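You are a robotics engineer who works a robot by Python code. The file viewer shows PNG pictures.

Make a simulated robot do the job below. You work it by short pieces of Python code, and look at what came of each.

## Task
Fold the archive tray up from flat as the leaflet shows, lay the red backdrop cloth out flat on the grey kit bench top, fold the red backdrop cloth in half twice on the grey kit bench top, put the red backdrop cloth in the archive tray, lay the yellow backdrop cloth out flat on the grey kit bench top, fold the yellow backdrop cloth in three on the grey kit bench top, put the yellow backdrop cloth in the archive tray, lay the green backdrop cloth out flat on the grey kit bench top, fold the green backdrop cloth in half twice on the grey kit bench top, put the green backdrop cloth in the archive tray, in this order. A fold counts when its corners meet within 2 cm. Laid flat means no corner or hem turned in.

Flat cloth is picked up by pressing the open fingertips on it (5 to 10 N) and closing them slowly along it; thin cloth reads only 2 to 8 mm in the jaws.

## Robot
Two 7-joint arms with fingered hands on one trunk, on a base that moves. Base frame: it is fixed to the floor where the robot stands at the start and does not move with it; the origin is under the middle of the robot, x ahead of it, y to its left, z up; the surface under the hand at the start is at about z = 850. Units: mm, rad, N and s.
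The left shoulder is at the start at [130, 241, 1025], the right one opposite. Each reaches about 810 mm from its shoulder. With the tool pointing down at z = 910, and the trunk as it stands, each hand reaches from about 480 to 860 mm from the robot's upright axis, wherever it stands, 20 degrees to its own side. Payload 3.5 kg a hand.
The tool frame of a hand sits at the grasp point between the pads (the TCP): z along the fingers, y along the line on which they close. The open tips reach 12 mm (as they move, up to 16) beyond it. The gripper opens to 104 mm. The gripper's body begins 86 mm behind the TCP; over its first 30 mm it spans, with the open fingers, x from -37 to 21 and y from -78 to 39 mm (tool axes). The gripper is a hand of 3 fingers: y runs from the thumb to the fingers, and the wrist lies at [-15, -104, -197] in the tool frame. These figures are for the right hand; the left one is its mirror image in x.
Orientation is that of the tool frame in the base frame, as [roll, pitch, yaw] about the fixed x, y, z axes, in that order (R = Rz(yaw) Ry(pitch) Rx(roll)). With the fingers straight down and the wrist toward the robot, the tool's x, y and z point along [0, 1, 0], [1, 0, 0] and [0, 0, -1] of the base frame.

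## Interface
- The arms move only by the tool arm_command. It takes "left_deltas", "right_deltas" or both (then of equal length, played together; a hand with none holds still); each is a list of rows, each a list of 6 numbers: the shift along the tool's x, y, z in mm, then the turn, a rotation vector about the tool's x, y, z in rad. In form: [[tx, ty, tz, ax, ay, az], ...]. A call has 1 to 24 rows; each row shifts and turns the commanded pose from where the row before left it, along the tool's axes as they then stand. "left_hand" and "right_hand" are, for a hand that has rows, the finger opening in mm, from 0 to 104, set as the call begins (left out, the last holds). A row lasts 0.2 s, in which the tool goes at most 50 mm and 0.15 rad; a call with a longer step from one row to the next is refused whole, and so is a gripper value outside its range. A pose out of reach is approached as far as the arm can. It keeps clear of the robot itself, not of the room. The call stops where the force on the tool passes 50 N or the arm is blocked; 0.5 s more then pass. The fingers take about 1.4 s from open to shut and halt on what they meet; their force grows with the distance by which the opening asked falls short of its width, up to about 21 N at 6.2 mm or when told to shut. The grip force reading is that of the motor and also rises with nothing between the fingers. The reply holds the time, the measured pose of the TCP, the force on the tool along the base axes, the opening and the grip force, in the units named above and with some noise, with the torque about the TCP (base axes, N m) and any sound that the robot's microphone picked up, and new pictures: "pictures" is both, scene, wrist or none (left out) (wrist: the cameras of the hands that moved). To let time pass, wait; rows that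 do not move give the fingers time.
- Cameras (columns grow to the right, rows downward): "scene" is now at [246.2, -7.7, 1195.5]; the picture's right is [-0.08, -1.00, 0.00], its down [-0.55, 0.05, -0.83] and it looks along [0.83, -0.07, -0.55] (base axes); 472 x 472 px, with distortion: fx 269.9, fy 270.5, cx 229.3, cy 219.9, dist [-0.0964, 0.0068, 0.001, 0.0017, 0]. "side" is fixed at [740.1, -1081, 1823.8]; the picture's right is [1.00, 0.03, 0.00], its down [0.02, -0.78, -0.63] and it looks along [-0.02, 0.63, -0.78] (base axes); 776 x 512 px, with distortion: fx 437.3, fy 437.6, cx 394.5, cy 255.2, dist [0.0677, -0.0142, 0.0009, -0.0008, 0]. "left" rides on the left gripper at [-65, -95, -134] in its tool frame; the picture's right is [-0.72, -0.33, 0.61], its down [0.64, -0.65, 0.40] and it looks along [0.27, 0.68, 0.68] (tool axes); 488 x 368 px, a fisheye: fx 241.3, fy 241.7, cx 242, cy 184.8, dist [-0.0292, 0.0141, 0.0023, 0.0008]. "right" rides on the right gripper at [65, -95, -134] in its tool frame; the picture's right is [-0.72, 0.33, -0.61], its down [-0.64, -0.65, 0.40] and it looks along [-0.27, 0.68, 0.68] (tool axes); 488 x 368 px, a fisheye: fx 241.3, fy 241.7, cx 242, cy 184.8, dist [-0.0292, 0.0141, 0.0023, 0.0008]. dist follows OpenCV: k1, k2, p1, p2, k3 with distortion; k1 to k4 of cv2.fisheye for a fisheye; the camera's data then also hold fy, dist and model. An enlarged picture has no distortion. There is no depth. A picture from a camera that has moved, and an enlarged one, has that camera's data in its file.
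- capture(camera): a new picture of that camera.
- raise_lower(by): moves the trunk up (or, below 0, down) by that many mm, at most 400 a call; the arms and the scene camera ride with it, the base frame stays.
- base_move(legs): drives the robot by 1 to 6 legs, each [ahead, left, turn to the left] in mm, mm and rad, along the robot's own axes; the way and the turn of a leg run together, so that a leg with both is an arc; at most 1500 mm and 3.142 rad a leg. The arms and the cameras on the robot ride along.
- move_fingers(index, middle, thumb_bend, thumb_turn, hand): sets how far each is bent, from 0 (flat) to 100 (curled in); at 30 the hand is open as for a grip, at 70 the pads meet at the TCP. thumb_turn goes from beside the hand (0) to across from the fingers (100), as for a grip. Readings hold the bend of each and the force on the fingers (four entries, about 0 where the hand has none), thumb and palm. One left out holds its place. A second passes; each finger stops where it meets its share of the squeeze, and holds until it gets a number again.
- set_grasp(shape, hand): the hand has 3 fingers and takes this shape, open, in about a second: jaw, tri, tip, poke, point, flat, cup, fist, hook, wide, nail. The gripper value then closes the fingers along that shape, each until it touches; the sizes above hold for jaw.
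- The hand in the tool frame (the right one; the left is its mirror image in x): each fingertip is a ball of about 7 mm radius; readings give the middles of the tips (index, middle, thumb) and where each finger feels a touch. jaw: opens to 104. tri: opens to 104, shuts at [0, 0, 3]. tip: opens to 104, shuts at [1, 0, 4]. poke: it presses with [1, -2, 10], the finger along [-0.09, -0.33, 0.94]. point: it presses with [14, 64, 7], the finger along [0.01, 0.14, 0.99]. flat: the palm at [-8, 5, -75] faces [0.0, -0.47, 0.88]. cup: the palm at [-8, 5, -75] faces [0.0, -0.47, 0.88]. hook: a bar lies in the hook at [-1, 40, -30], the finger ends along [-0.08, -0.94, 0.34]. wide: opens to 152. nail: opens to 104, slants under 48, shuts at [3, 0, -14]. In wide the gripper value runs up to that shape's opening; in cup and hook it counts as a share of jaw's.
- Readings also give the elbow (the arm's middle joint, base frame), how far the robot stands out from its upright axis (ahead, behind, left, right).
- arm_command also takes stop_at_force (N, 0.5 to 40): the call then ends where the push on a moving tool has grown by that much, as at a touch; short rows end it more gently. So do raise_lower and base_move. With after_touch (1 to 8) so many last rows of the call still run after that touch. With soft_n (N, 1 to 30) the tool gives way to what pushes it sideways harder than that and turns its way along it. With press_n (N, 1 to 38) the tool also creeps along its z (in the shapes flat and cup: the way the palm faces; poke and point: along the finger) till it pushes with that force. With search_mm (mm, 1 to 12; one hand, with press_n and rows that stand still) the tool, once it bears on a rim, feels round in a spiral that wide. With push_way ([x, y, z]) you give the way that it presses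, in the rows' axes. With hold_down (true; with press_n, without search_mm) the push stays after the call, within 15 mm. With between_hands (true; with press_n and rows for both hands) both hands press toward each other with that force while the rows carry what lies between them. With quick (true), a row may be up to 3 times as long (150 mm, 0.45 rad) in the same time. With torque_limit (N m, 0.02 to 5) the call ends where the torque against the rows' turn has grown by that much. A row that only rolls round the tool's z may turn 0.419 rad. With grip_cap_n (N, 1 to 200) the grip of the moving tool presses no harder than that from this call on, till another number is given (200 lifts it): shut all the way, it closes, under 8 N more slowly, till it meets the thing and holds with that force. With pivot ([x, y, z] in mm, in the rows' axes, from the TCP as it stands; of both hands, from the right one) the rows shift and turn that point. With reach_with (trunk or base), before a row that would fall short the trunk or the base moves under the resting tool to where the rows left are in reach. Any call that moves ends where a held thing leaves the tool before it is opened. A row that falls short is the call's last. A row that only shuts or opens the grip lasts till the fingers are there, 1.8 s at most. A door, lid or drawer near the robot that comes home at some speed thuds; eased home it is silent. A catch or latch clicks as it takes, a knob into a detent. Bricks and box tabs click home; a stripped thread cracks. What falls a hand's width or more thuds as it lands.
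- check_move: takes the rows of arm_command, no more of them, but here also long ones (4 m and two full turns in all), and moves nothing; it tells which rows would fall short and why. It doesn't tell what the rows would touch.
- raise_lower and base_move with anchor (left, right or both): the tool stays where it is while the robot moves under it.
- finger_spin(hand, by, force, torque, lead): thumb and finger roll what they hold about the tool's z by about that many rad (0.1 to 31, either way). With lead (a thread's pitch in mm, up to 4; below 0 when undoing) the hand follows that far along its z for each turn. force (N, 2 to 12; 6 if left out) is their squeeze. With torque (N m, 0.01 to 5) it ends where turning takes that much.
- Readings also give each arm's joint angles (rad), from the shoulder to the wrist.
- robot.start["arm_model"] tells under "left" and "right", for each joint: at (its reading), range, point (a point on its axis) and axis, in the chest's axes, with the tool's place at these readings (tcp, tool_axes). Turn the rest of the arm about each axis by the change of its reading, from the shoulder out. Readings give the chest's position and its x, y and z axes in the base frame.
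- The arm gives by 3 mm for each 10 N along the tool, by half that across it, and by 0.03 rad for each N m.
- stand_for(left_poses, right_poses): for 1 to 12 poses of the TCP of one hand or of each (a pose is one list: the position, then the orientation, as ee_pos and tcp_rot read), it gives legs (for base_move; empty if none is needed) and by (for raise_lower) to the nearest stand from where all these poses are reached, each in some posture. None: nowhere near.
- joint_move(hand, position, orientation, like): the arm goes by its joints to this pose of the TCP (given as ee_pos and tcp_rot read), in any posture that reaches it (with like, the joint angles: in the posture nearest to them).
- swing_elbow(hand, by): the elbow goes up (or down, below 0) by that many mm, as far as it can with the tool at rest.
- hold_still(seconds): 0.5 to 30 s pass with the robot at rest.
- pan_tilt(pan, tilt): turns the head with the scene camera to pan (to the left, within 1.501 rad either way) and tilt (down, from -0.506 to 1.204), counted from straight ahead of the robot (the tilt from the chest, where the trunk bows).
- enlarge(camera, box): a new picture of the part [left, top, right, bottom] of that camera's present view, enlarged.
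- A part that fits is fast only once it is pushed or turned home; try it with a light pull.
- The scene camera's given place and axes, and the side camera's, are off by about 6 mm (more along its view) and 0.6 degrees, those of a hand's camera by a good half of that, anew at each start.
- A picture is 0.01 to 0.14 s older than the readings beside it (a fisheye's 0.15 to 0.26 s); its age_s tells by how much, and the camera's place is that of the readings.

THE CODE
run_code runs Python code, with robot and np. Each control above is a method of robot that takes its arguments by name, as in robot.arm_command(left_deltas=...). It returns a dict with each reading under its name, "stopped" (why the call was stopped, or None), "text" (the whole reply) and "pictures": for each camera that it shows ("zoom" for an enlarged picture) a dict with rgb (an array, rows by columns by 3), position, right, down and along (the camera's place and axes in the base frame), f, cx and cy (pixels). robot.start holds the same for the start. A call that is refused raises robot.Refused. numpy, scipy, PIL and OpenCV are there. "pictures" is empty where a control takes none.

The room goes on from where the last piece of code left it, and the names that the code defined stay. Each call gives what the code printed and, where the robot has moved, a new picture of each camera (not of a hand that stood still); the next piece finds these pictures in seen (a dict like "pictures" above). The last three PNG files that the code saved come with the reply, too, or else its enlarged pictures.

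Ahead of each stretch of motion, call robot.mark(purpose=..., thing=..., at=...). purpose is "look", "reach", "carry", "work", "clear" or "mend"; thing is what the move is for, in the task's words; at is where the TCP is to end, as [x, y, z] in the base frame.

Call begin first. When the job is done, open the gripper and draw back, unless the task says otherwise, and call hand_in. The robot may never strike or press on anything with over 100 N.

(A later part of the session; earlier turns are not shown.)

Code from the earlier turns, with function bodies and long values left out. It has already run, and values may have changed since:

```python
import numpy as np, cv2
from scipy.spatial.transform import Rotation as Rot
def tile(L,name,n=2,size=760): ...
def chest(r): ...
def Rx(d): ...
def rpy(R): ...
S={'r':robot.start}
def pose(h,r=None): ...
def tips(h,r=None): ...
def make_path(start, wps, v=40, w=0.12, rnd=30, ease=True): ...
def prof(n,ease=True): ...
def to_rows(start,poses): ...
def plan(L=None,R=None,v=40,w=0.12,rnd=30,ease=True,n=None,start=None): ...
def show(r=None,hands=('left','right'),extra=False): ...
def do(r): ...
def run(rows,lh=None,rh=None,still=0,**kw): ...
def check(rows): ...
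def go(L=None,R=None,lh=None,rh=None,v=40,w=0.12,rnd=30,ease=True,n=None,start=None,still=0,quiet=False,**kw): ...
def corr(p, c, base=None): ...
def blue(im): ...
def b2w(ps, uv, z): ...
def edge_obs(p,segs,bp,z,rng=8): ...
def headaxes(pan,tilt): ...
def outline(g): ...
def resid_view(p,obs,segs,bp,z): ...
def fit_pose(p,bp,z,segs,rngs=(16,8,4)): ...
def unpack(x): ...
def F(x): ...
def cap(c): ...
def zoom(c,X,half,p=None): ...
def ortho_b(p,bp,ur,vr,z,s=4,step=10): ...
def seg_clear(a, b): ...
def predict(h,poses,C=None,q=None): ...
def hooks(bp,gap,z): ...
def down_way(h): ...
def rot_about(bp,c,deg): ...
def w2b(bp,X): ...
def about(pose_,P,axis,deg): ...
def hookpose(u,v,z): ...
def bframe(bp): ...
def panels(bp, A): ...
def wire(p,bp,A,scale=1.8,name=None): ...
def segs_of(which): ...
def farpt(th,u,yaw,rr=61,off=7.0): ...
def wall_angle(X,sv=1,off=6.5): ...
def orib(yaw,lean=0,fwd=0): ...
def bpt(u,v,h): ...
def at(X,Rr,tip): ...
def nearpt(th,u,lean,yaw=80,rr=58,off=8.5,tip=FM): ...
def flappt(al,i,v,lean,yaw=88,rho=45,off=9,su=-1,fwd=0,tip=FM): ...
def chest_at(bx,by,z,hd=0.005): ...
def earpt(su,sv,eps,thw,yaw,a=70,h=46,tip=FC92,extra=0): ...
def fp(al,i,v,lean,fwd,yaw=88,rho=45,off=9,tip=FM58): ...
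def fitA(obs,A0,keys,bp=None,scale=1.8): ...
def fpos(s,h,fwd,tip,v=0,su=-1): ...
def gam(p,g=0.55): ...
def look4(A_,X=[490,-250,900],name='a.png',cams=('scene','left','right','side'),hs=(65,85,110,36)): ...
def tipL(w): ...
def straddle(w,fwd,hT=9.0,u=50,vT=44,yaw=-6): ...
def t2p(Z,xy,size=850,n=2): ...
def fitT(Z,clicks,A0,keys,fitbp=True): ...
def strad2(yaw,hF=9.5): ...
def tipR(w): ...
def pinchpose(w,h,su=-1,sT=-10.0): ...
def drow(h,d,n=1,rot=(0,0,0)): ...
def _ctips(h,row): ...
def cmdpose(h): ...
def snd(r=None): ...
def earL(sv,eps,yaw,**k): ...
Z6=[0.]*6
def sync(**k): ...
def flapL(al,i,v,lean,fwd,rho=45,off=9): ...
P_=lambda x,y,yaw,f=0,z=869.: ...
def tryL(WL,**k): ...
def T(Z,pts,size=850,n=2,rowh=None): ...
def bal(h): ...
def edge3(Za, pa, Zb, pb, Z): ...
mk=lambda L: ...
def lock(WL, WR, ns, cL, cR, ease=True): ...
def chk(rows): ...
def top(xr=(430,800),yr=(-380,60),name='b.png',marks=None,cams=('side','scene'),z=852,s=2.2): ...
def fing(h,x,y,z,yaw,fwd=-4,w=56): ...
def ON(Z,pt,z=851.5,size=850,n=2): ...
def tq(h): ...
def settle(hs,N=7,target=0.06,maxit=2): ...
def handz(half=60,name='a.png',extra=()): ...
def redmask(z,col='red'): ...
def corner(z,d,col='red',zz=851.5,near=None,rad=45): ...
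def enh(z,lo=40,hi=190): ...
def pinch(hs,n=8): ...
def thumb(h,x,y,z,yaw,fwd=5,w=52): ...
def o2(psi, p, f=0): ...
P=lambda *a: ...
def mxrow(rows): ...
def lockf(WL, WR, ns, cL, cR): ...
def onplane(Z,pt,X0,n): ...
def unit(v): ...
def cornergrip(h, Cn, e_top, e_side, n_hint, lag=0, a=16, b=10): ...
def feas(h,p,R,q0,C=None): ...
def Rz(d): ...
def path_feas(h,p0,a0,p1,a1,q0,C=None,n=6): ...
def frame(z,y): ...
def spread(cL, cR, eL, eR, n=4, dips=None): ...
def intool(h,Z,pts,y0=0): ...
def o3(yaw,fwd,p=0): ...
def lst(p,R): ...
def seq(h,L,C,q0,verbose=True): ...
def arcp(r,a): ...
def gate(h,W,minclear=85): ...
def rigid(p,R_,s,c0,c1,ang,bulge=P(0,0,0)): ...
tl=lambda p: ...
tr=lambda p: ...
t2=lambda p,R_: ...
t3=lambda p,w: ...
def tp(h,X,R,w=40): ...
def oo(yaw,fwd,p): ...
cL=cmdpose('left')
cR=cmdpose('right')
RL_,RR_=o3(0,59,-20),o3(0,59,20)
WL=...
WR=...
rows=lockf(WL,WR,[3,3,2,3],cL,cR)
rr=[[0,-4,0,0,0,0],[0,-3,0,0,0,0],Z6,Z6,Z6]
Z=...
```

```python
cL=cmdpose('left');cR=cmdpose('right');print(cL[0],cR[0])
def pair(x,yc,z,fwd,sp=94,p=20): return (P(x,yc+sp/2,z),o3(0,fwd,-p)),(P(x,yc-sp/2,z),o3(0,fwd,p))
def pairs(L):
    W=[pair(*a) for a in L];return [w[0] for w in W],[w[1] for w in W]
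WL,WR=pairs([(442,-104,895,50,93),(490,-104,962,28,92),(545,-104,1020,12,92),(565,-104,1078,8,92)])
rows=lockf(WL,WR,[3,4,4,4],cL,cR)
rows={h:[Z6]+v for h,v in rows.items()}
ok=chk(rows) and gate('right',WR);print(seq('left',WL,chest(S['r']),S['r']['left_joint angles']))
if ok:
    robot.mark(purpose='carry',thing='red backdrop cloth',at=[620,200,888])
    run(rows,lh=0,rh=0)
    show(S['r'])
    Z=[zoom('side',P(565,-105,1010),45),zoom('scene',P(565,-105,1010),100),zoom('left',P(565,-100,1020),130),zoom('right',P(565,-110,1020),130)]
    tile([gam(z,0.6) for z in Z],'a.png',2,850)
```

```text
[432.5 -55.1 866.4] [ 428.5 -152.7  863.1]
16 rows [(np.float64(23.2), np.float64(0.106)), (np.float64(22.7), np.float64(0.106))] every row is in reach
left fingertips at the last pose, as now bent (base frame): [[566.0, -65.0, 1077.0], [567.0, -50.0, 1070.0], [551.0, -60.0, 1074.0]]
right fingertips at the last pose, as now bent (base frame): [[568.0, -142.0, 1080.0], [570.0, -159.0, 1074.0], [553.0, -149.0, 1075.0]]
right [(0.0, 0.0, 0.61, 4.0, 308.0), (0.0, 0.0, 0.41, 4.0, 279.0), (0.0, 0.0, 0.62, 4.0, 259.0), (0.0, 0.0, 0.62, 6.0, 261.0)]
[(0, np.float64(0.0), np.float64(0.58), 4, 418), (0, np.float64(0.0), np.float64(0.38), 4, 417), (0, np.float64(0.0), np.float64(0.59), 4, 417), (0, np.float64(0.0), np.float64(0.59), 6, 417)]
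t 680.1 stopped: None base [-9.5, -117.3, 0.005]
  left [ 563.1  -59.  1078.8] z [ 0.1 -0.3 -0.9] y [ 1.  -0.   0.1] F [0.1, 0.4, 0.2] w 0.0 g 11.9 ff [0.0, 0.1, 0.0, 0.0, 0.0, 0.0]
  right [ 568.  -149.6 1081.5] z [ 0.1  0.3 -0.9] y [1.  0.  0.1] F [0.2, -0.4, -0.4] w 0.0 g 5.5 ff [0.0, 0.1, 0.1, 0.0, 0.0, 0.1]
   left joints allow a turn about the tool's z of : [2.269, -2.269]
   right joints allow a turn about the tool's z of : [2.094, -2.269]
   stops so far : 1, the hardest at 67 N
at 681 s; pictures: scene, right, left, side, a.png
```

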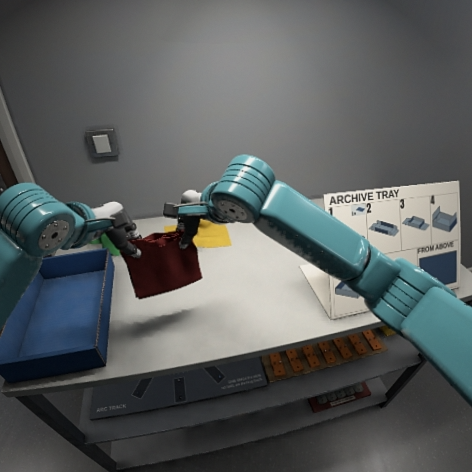

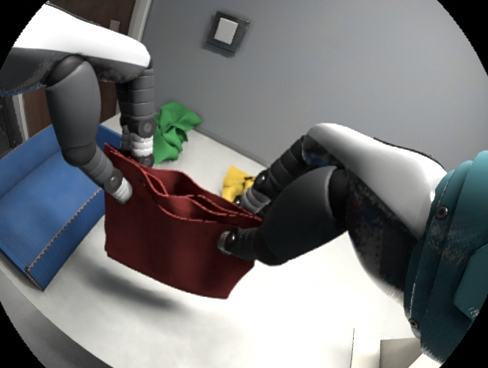

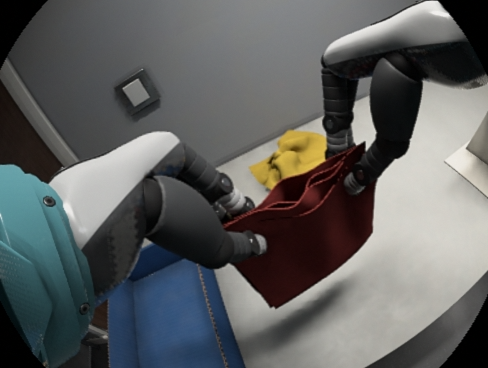

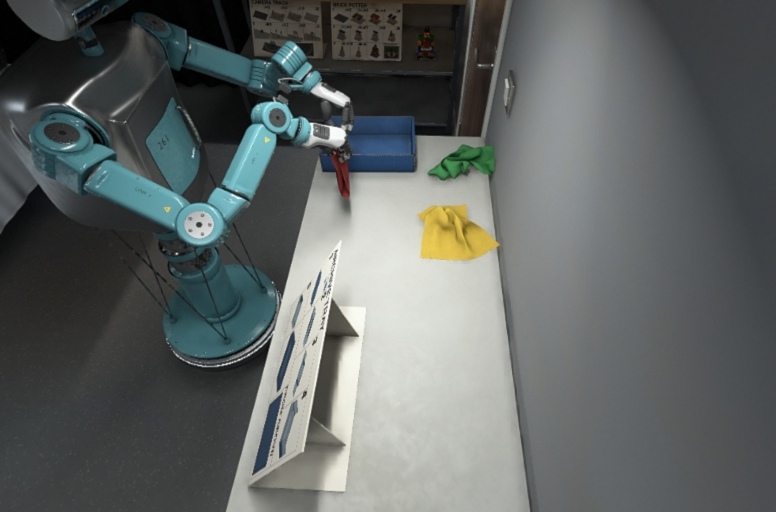

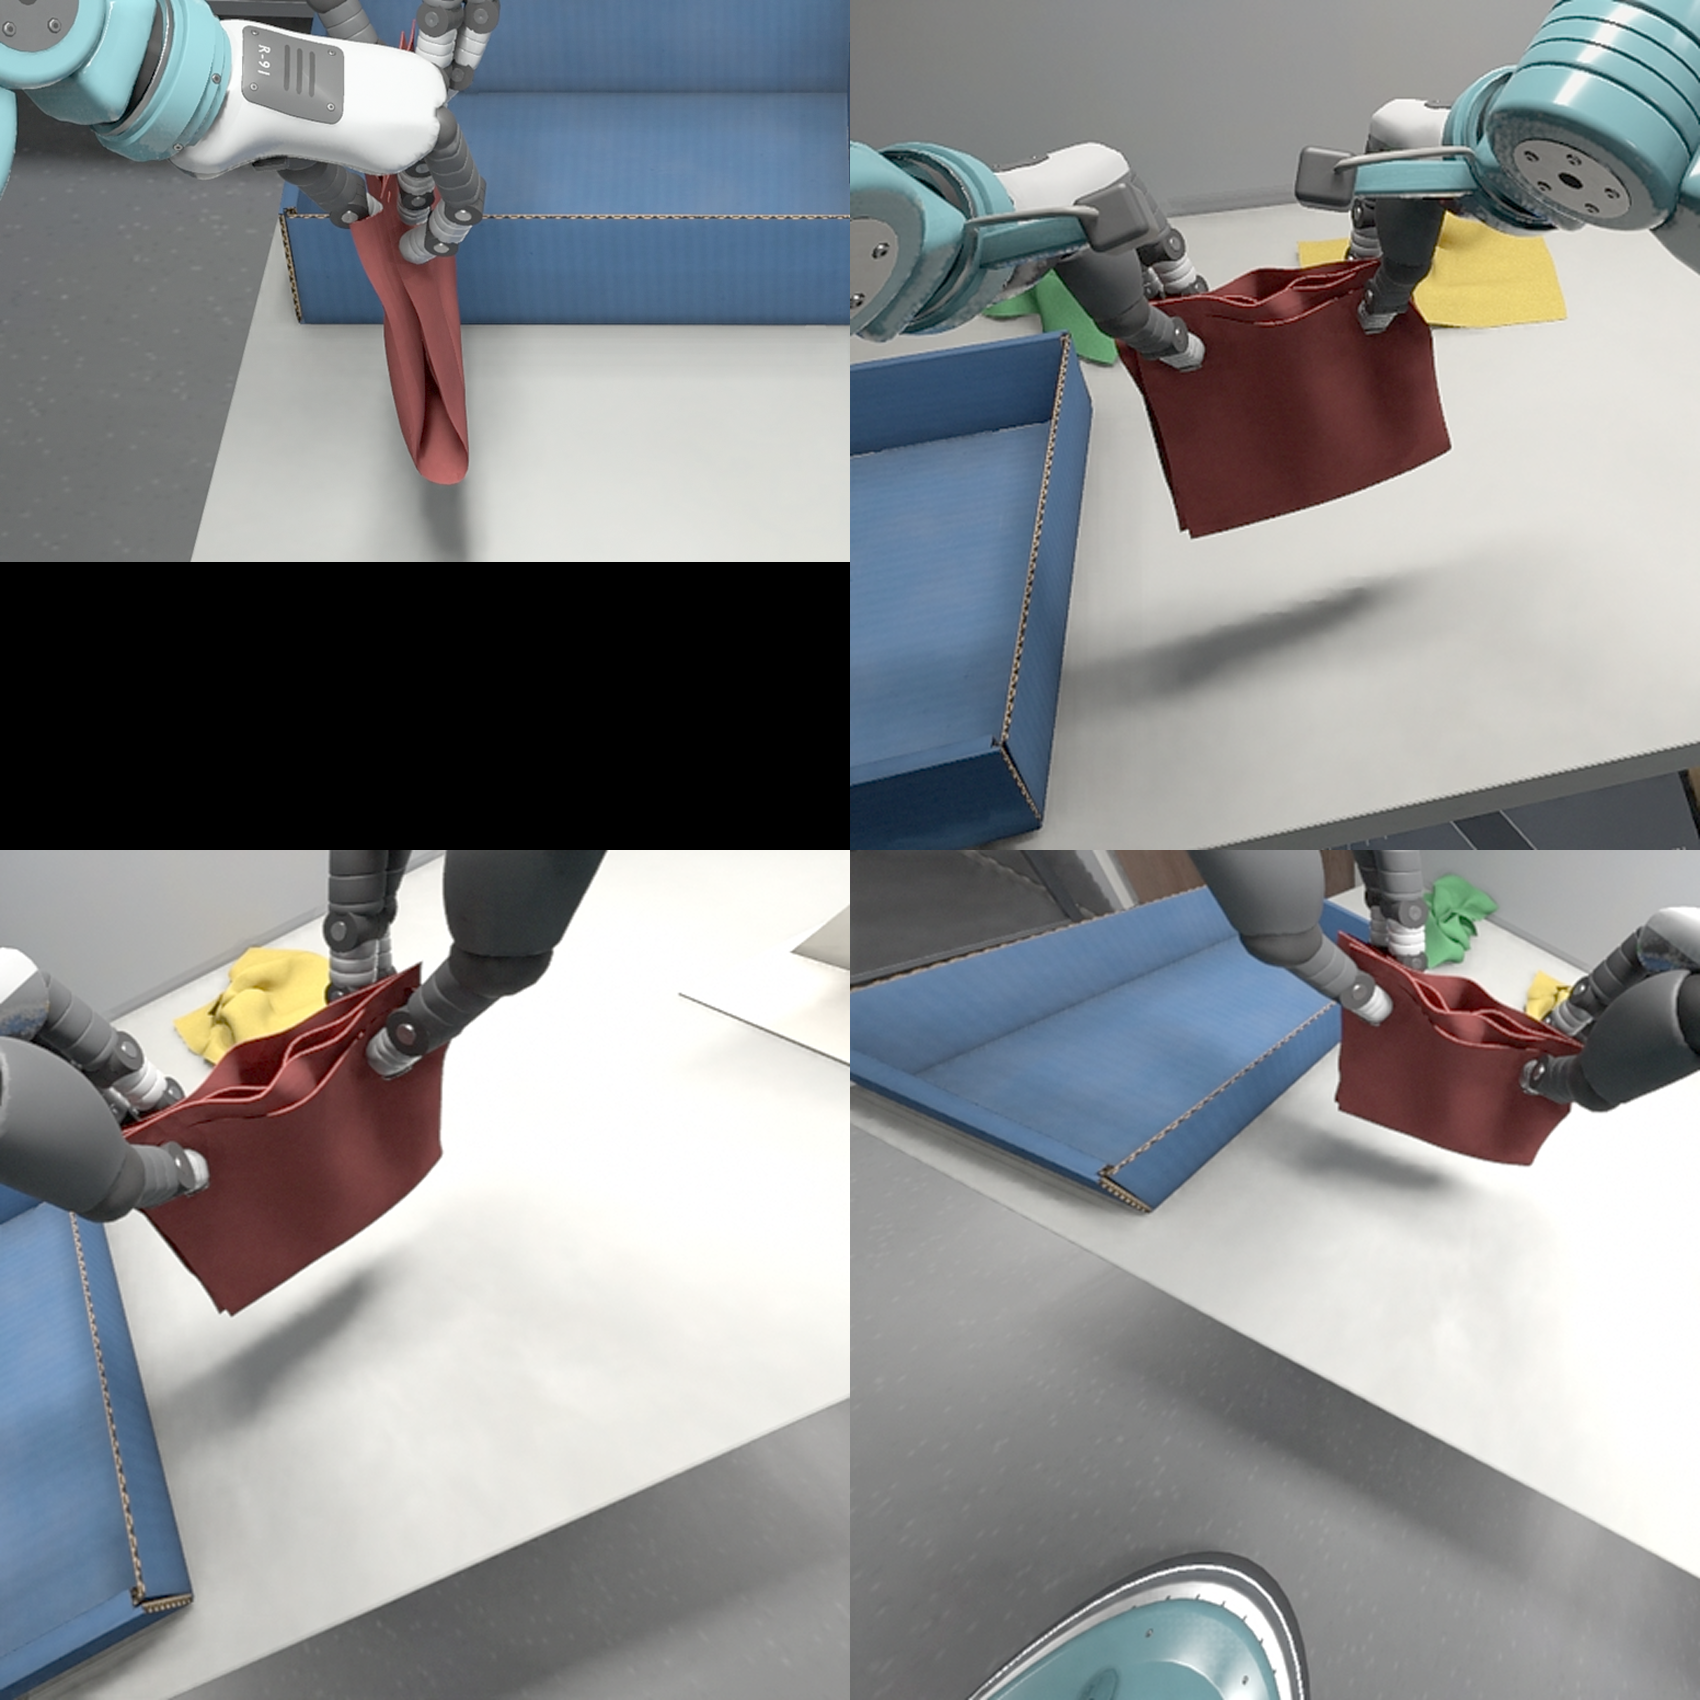

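```python
A_=T(Z,[(1192,537),(231,1315),(1339,1108)])
B_=T(Z,[(445,484),(1451,448),(442,1155),(1531,1164)])
if min(A_[2],B_[2])>940:
    robot.mark(purpose='carry',thing='red backdrop cloth',at=[620,200,888])
    do(robot.base_move(legs=[[90,256,0]]))
    show(S['r'])
    pL,pR=pose('left')[0],pose('right')[0];m=(pL+pR)/2
    Z=[zoom('side',P(620,150,940),50),zoom('scene',P(640,150,930),120),zoom('left',m+P(0,0,-120),150),zoom('right',m+P(0,0,-120),150)]
    tile([gam(z,0.7) for z in Z],'a.png',2,850)
```

```text
[546.9 -38.3 950.9] [2.  1.5 2.1] [[634.1, -18.9], [583.8, -24.5], [585.5, 0.6]]
[ 572.7 -182.9  954.1] [4.1 0.3 3.7 1.1] [[556.6, -73.7], [670.5, -192.7], [617.9, -227.2], [620.1, -203.1]]
t 683.1 stopped: None base [81.3, 138.4, 0.003]
  left [ 652.4  199.6 1078.3] z [ 0.1 -0.3 -0.9] y [ 1.  -0.   0.1] F [0.0, -0.2, -0.2] w 0.0 g 11.9 ff [0.1, 0.1, 0.0, 0.0, 0.1, 0.0]
  right [ 656.7  108.  1079.9] z [ 0.1  0.3 -0.9] y [1.  0.  0.1] F [0.0, 0.2, -0.2] w 0.0 g 5.4 ff [0.0, 0.0, 0.0, 0.1, 0.0, 0.1]
   stops so far : 1, the hardest at 67 N
at 685 s; pictures: scene, right, left, side, a.png
```

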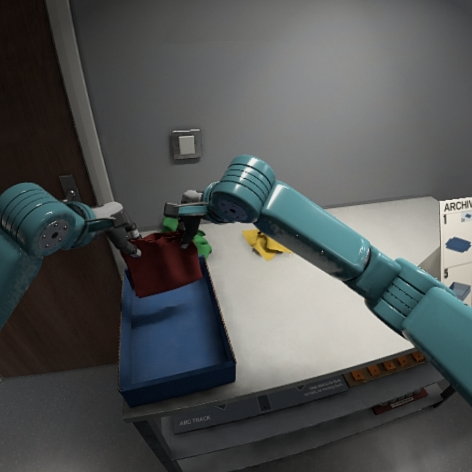

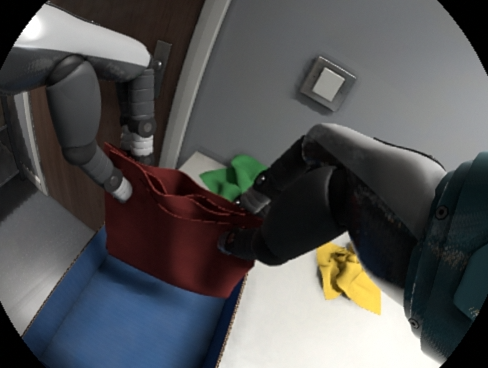

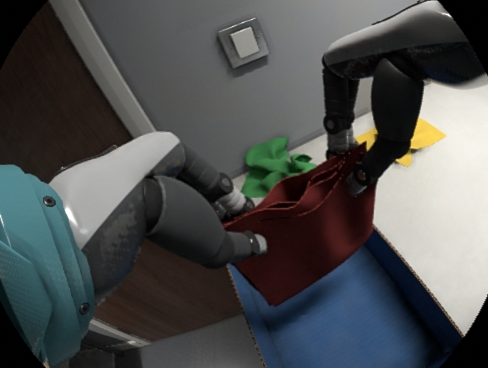

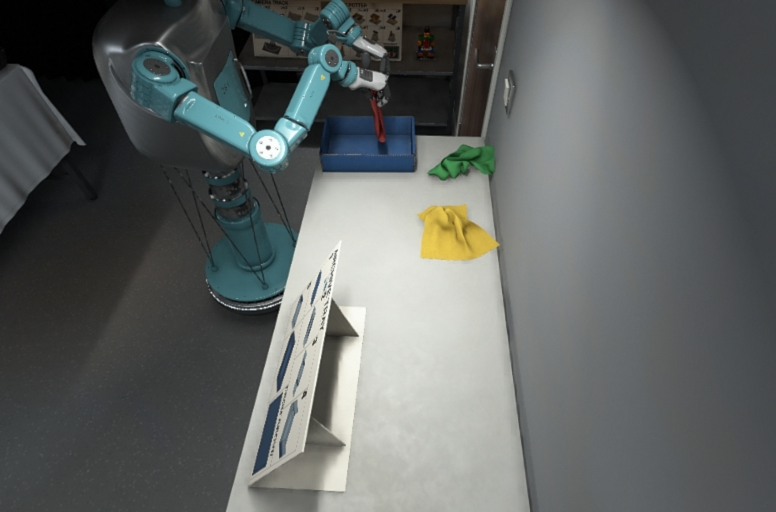

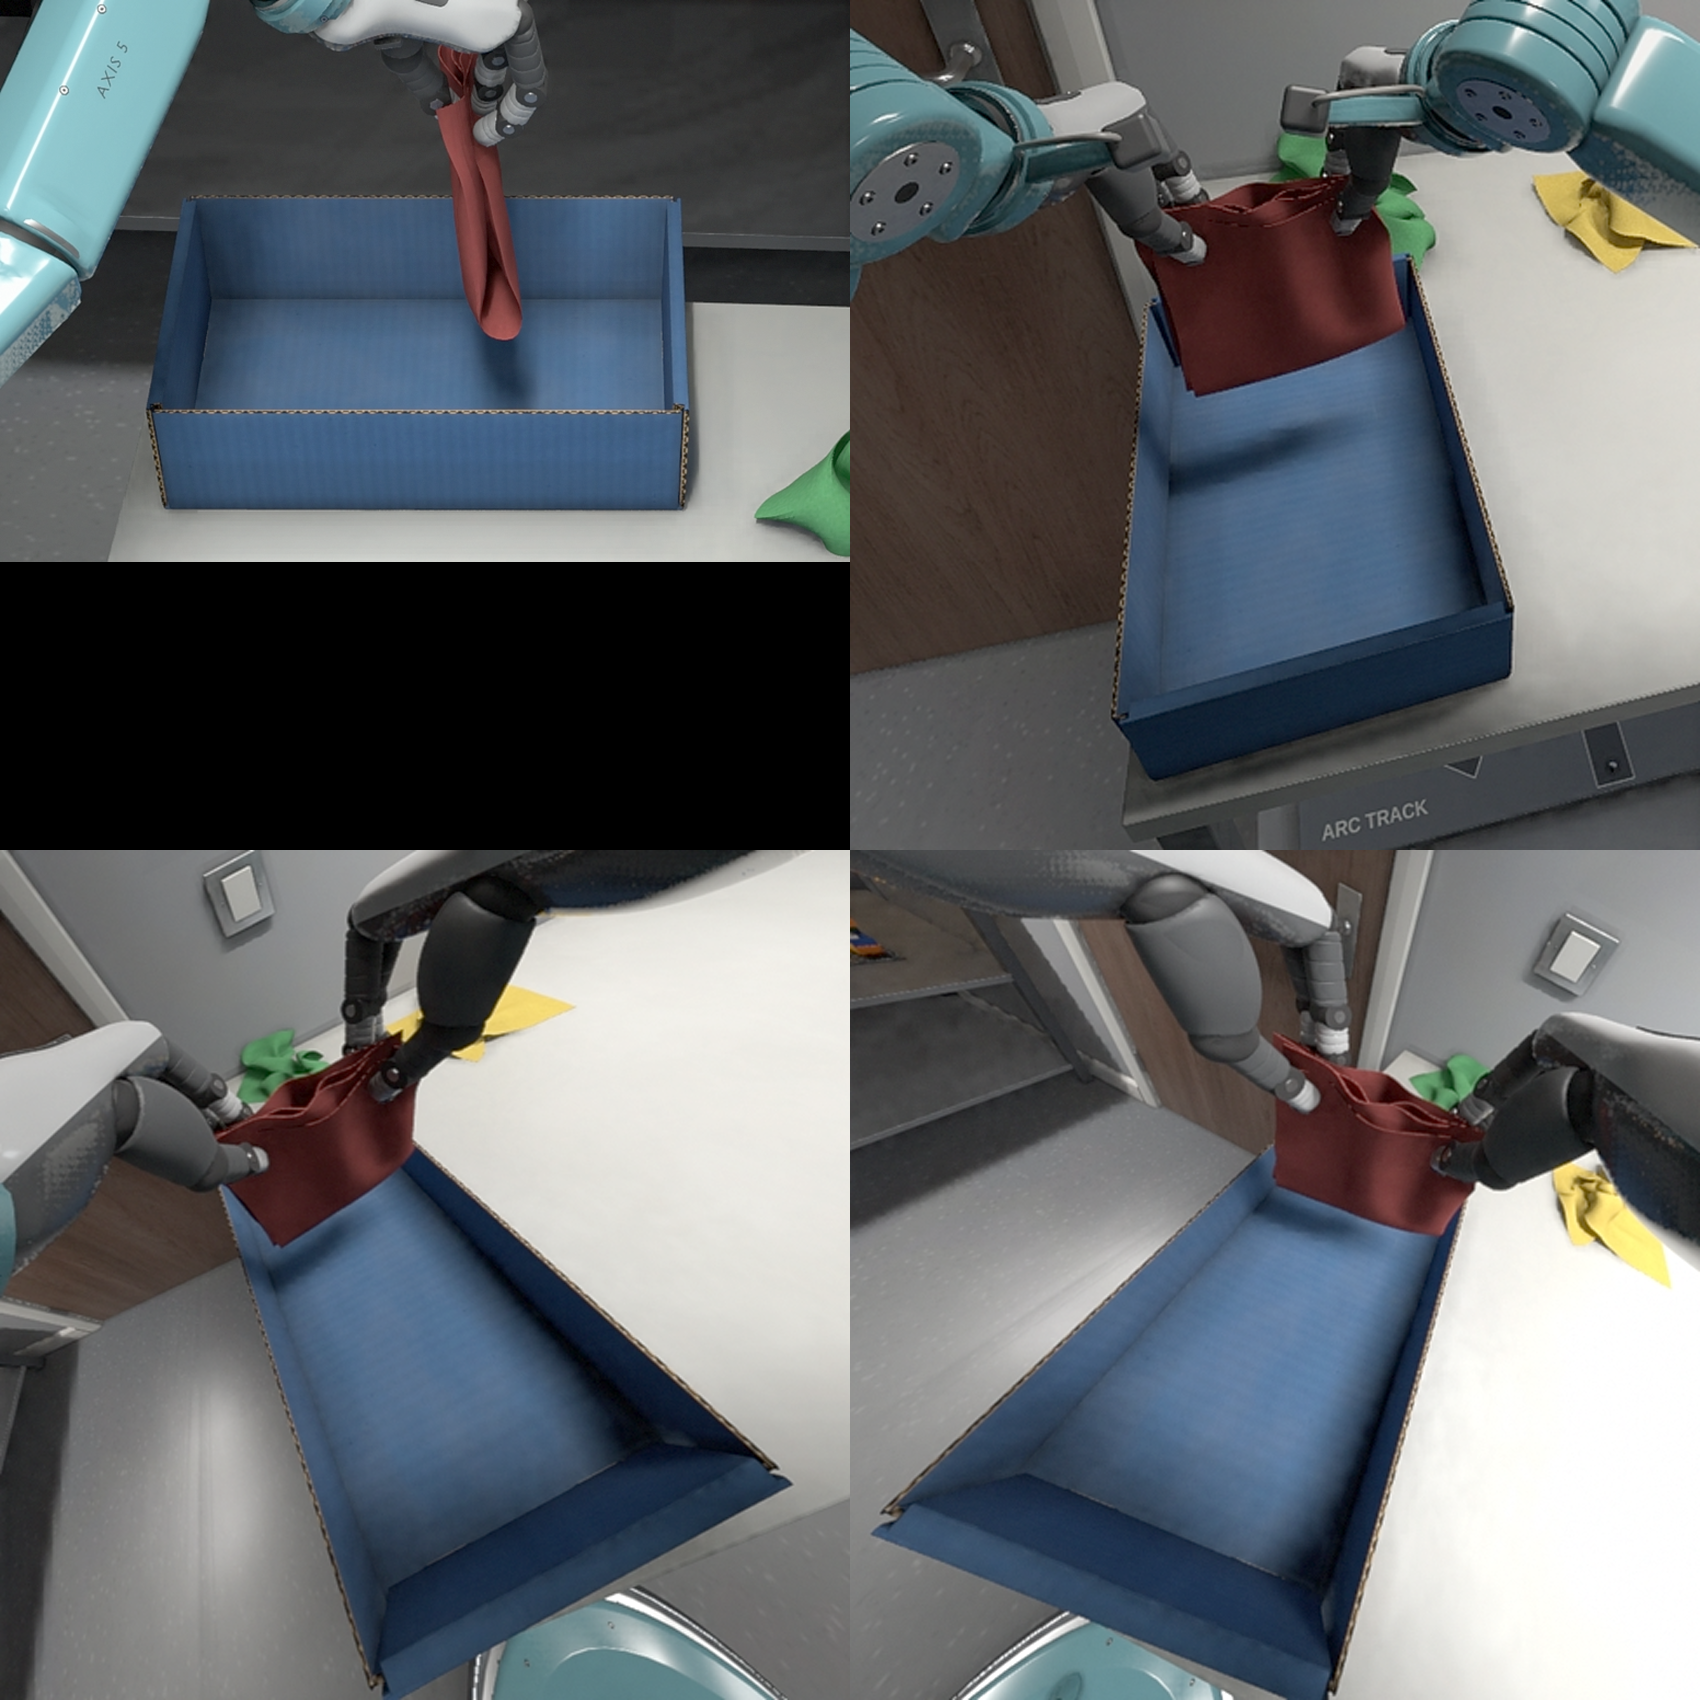

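```python
T(Z,[(1113,717),(371,1686),(882,1514)]);ON(Z,(186,198),926)
T(Z,[(1513,608),(779,1469),(1337,1690)]);ON(Z,(148,408),926)
ON(Z,(1410,258),926);ON(Z,(689,408),926)
ON(Z,(1148,299),926);ON(Z,(680,198),926)
print('inner floor');ON(Z,(213,298),853);ON(Z,(661,298),853);ON(Z,(199,200),926);ON(Z,(668,200),926)
T(Z,[(1197,396),(279,1246),(1273,1185)]);T(Z,[(500,339),(1403,330),(413,1147),(1441,1234)])
cL=cmdpose('left');cR=cmdpose('right');print(cL[0],cR[0],np.degrees(Rot.from_matrix(o3(0,8,-20).T@cL[1]).as_rotvec()),np.degrees(Rot.from_matrix(o3(0,8,20).T@cR[1]).as_rotvec()))
# hand hull (right hand tool frame; mirrored for the left) and clearance to the tray walls
HULL=[((0,-8,3),8),((6,7,4),8),((-11,7,4),8),((0,-22,-14),10),((0,-42,-42),11),((0,-52,-72),17),((-5,-60,-100),19),((-14,28,-20),9),((-17,38,-50),10),((8,38,-50),10),((-20,22,-95),17),((-18,-20,-110),20),((-10,-58,-135),34),((-12,-80,-165),36),((-15,-104,-197),44),((65,-95,-134),21),((35,-85,-140),10)]
WALLS=[((462,474),(45,257)),((760,773),(51,261)),((462,773),(45,53)),((462,773),(253,261))]
def trayclear(h,p,R_):
    best=(1e9,)
    for i,(c,r_) in enumerate(HULL):
        X=p+R_@(np.array(c,float)*(P(-1,1,1) if h=='left' else 1))
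        for j,((x0,x1),(y0,y1)) in enumerate(WALLS):
            d=np.linalg.norm(X-np.clip(X,[x0,y0,850],[x1,y1,926]))-r_
            if d<best[0]: best=(round(float(d),1),i,j)
    return best
for x,z,f in ((630,888,18),(630,880,18),(630,875,15),(630,885,25),(610,890,20),(608,895,25),(630,872,10),(610,878,10)):
    a,b=pair(x,154,z,f,92);print(x,z,f,trayclear('left',*a),trayclear('right',*b))
```

```text
[464.4 258.2 923.7] [0.6 0.8 0.6] [[499.2, 278.2], [447.5, 277.3], [444.6, 292.5]]
[462.8 251.  926. ]
[469.2  46.6 922.2] [0.3 1.  1.2] [[504.2, 36.3], [452.8, 14.4], [452.0, 26.8]]
[466.7  46.6 926. ]
[764.5  56.  926. ]
[774.7  54.3 926. ]
[766.3 262.9 926. ]
[769.5 258.6 926. ]
inner floor
[471.3 249.7 853. ]
[759.7 256.9 853. ]
[471.1 249.1 926. ]
[762.1 256.2 926. ]
[637.7 219.4 952.8] [2.6 1.7 2. ] [[726.4, 238.5], [680.1, 234.1], [674.6, 260.2]]
[663.2  74.4 954.2] [4.  3.1 2.7 1.6] [[657.9, 214.5], [757.3, 67.3], [713.2, 27.1], [710.1, 54.3]]
[ 652.8  199.2 1079. ] [ 655.4  107.4 1080. ] [-0.  -0.2  0.1] [-0.   0.1 -0.1]
630 888 18 (13.2, 5, 3) (15.1, 5, 2)
630 880 18 (8.2, 6, 3) (9.2, 6, 2)
630 875 15 (7.6, 6, 3) (8.7, 6, 2)
630 885 25 (3.3, 6, 3) (4.6, 6, 2)
610 890 20 (13.0, 5, 3) (14.9, 5, 2)
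608 895 25 (11.7, 6, 3) (12.7, 6, 2)
630 872 10 (9.9, 8, 3) (11.9, 8, 2)
610 878 10 (9.9, 8, 3) (11.9, 8, 2)
at 685 s; pictures: scene, side
```

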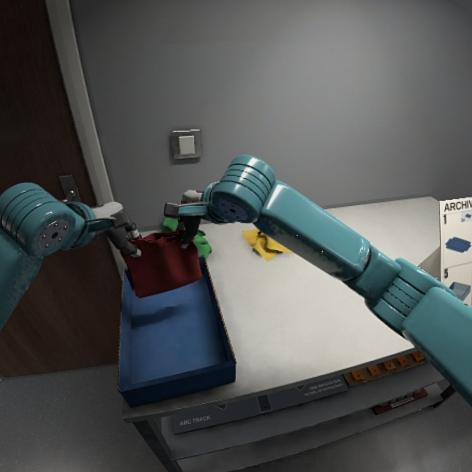

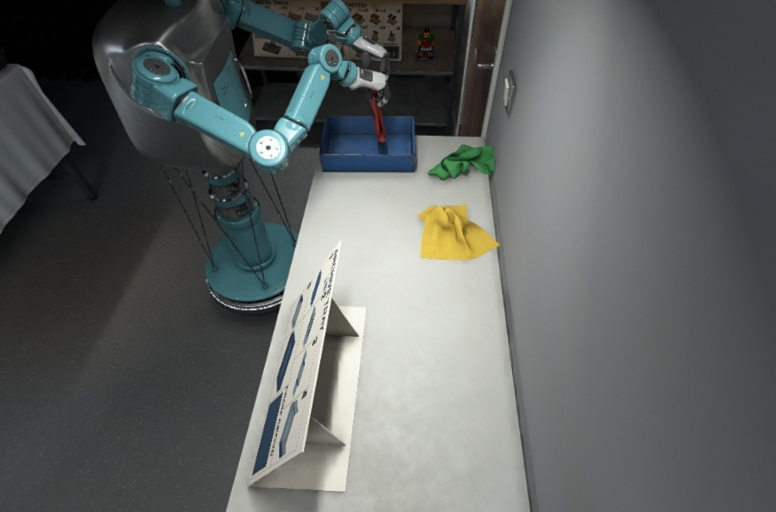

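```python
WALLS=[((463,475),(46,259)),((760,773),(54,263)),((463,773),(45,54)),((463,773),(256,263))]
L=[(712,156,1035,8,92),(731,156,984,8,92),(700,156,960,11,92),(663,156,925,15,92),(636,156,898,17,92),(621,156,884,18,92)]
WL,WR=pairs(L)
print([(trayclear('left',*a),trayclear('right',*b)) for a,b in zip(WL,WR)])
rows=lockf(WL,WR,[4,3,3,3,3,3],cL,cR)
ok=chk(rows) and gate('right',WR)
if ok:
    robot.mark(purpose='carry',thing='red backdrop cloth',at=[621,202,884])
    run(rows)
    show(S['r'])
    Z=[zoom('side',P(620,150,900),50),zoom('scene',P(640,150,900),100),zoom('left',P(620,150,870),110),zoom('right',P(620,160,870),110)]
    tile([gam(z,0.65) for z in Z],'a.png',2,850)
```

```text
[((102.1, 2, 1), (102.1, 2, 1)), ((47.6, 2, 1), (47.6, 2, 1)), ((45.0, 2, 3), (46.7, 2, 2)), ((30.3, 7, 3), (32.1, 7, 2)), ((19.4, 5, 3), (21.0, 5, 2)), ((12.1, 6, 3), (13.1, 6, 2))]
19 rows [(np.float64(20.6), np.float64(0.026)), (np.float64(20.4), np.float64(0.026))] every row is in reach
left fingertips at the last pose, as now bent (base frame): [[622.0, 192.0, 883.0], [625.0, 211.0, 876.0], [609.0, 201.0, 877.0]]
right fingertips at the last pose, as now bent (base frame): [[623.0, 118.0, 884.0], [626.0, 101.0, 878.0], [609.0, 111.0, 877.0]]
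right [(0.0, 0.0, 0.69, 2.0, 357.0), (0.0, 0.0, 0.65, 2.0, 366.0), (0.0, 0.0, 0.71, 2.0, 352.0), (0.0, 0.0, 0.77, 2.0, 346.0), (0.0, 0.0, 0.79, 2.0, 347.0), (0.0, 0.0, 0.77, 4.0, 349.0)]
t 689.3 stopped: None base [81.5, 138.8, 0.003]
  left [620.8 201.6 883.5] z [ 0.3 -0.3 -0.9] y [0.9 0.  0.3] F [-0.5, 0.2, 0.9] w 0.0 g 11.9 ff [0.0, 0.0, 0.1, 0.0, 0.0, 0.0]
  right [621.  111.2 885.3] z [ 0.3  0.3 -0.9] y [0.9 0.  0.3] F [-0.4, -0.1, 0.4] w 0.0 g 5.4 ff [0.1, 0.0, 0.1, 0.0, 0.1, 0.0]
   left joints allow a turn about the tool's z of : [0.873, -1.396]
   right joints allow a turn about the tool's z of : [2.793, -5.934]
   stops so far : 1, the hardest at 67 N
at 690 s; pictures: scene, right, left, side, a.png
```

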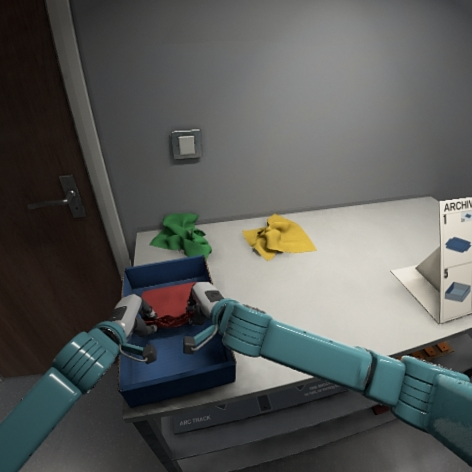

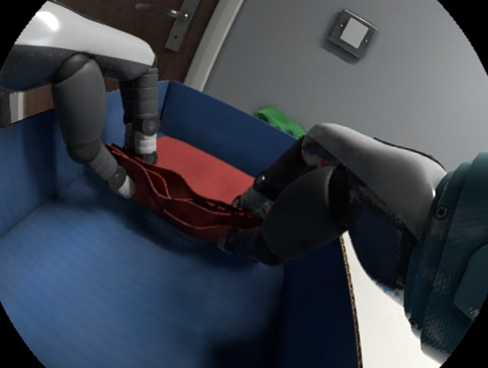

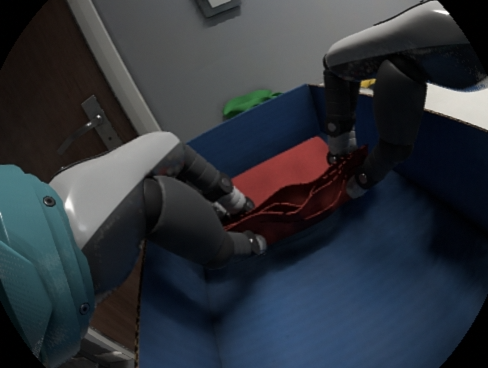

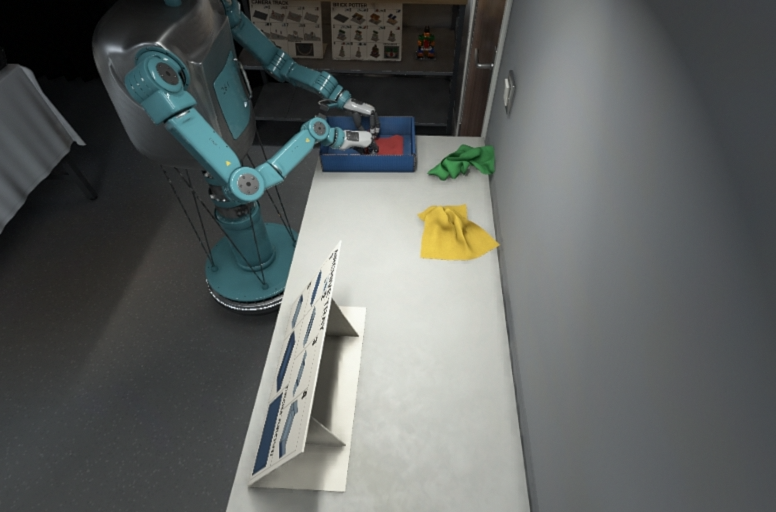

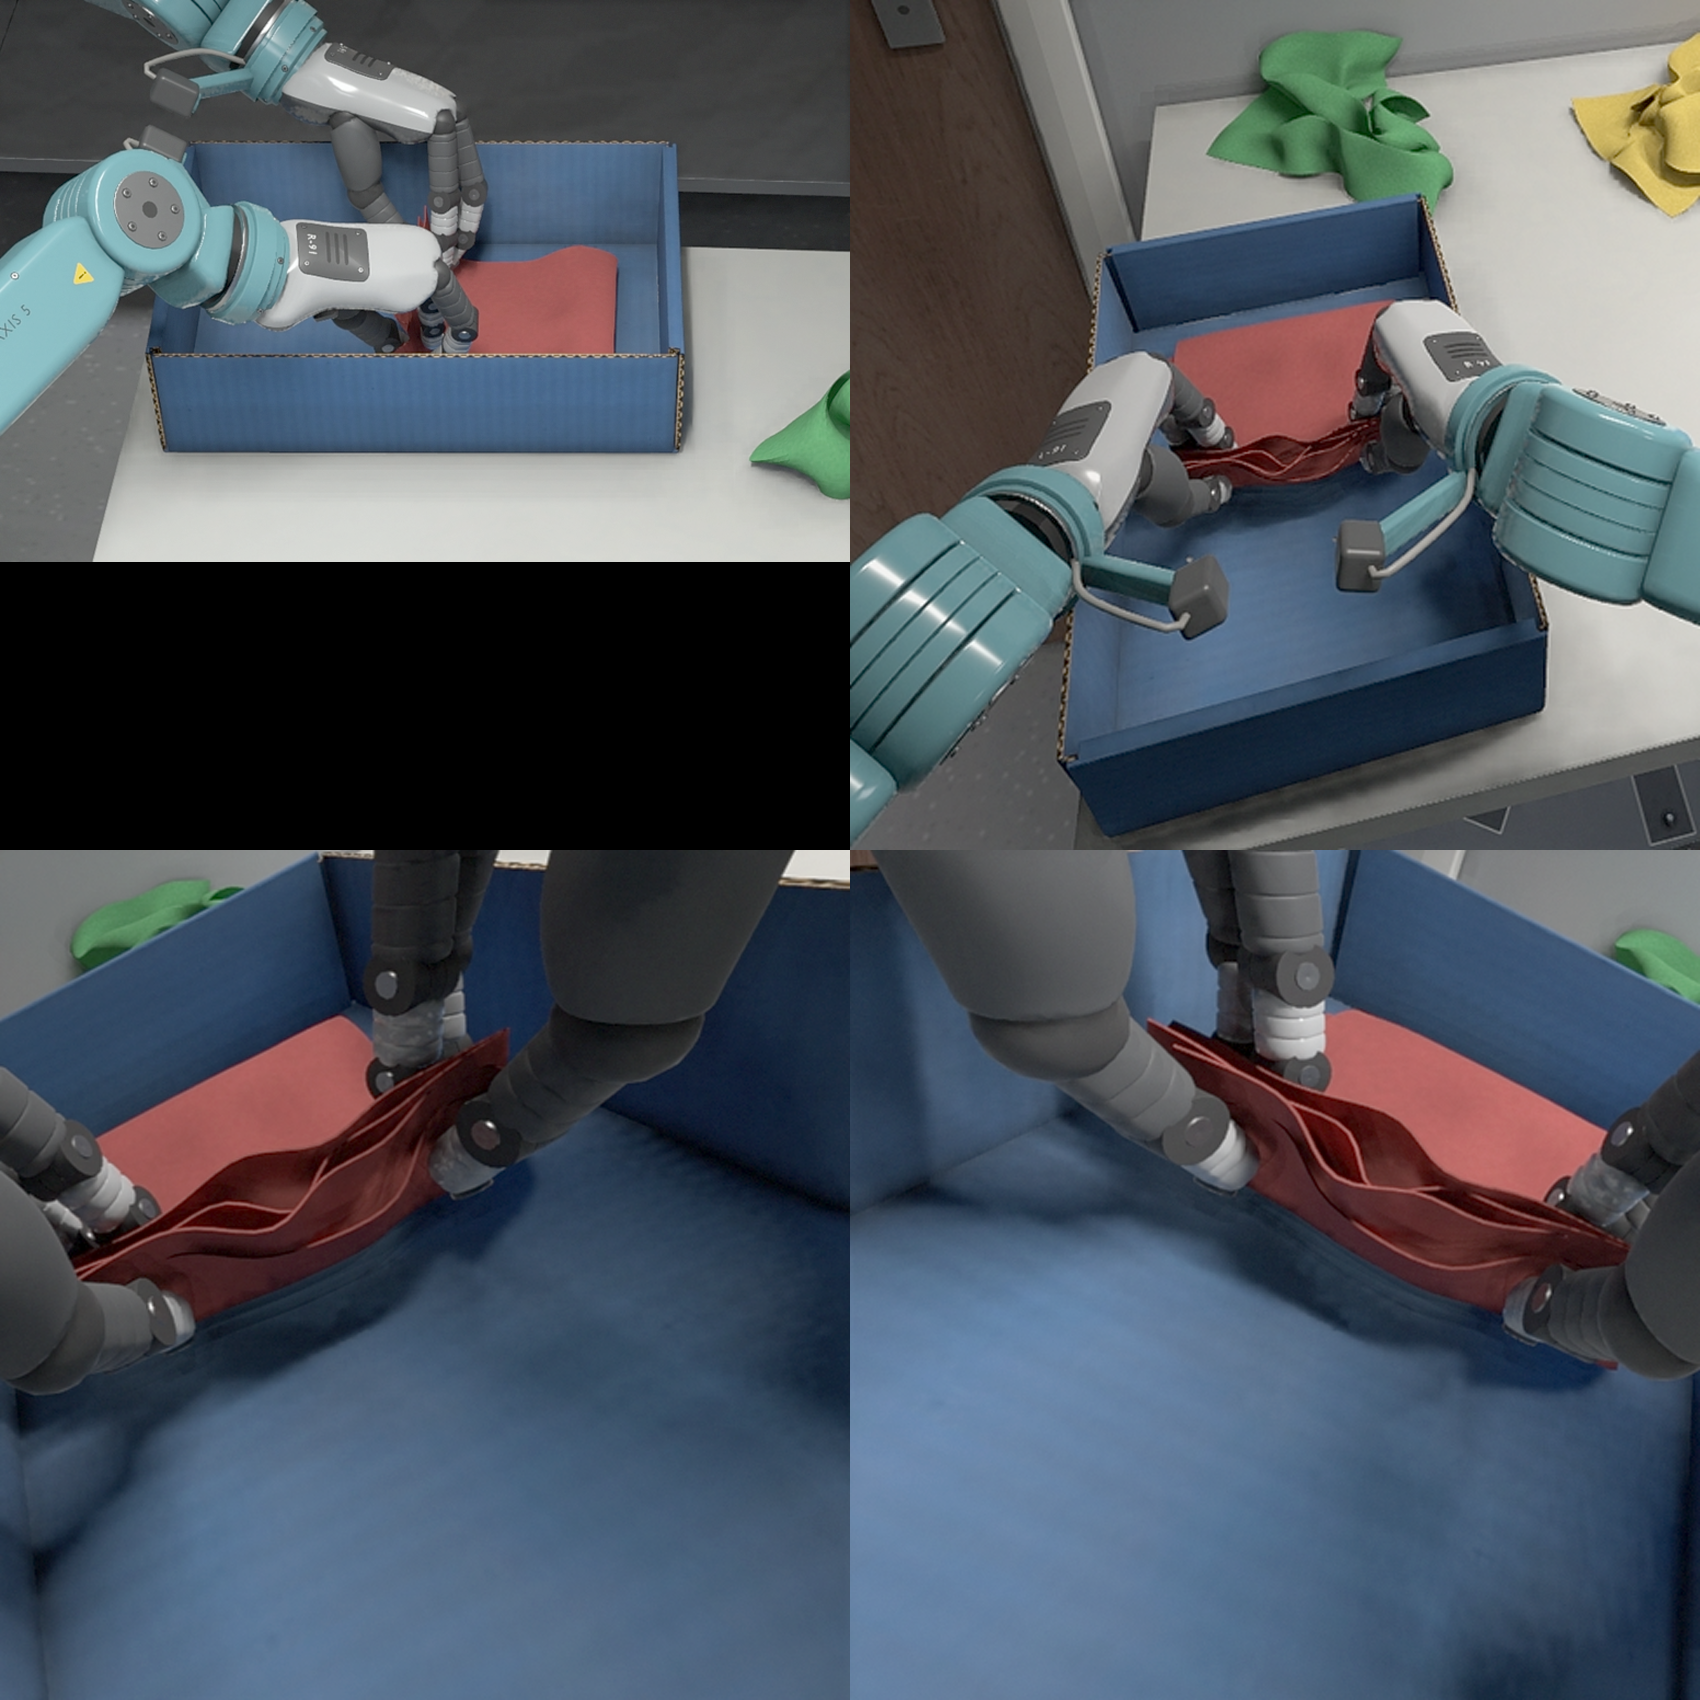

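```python
cL=cmdpose('left');cR=cmdpose('right')
run({'left':drow('left',[-3,2.5,-2],1),'right':drow('right',[-3,-2.5,-2],1)})
robot.mark(purpose='clear',thing='red backdrop cloth',at=[610,202,890])
run({'left':[Z6]+drow('left',[-9,-2,7],3)+[Z6],'right':[Z6]+drow('right',[-9,2,7],3)+[Z6]},lh=58,rh=58)
show(S['r'])
Z=[zoom('side',P(620,150,900),50),zoom('scene',P(640,150,900),100),zoom('left',P(610,150,870),110),zoom('right',P(610,160,870),110)]
tile([gam(z,0.65) for z in Z],'a.png',2,850)
```

```text
t 692.3 stopped: None base [81.4, 138.8, 0.003]
  left [607.4 203.9 887.1] z [ 0.3 -0.3 -0.9] y [0.9 0.  0.3] F [0.0, 0.2, 0.4] w 57.6 g 0.1 ff [0.1, 0.1, 0.0, 0.0, 0.0, 0.1]
  right [608.8 109.6 889.1] z [ 0.3  0.3 -0.9] y [0.9 0.  0.3] F [-0.8, -0.5, 0.0] w 57.4 g 0.1 ff [0.0, 0.0, 0.0, 0.0, 0.1, 0.0]
   left joints allow a turn about the tool's z of : [0.873, -1.396]
   right joints allow a turn about the tool's z of : [1.745, -5.934]
   stops so far : 1, the hardest at 67 N
at 692 s; pictures: scene, right, left, side, a.png
```

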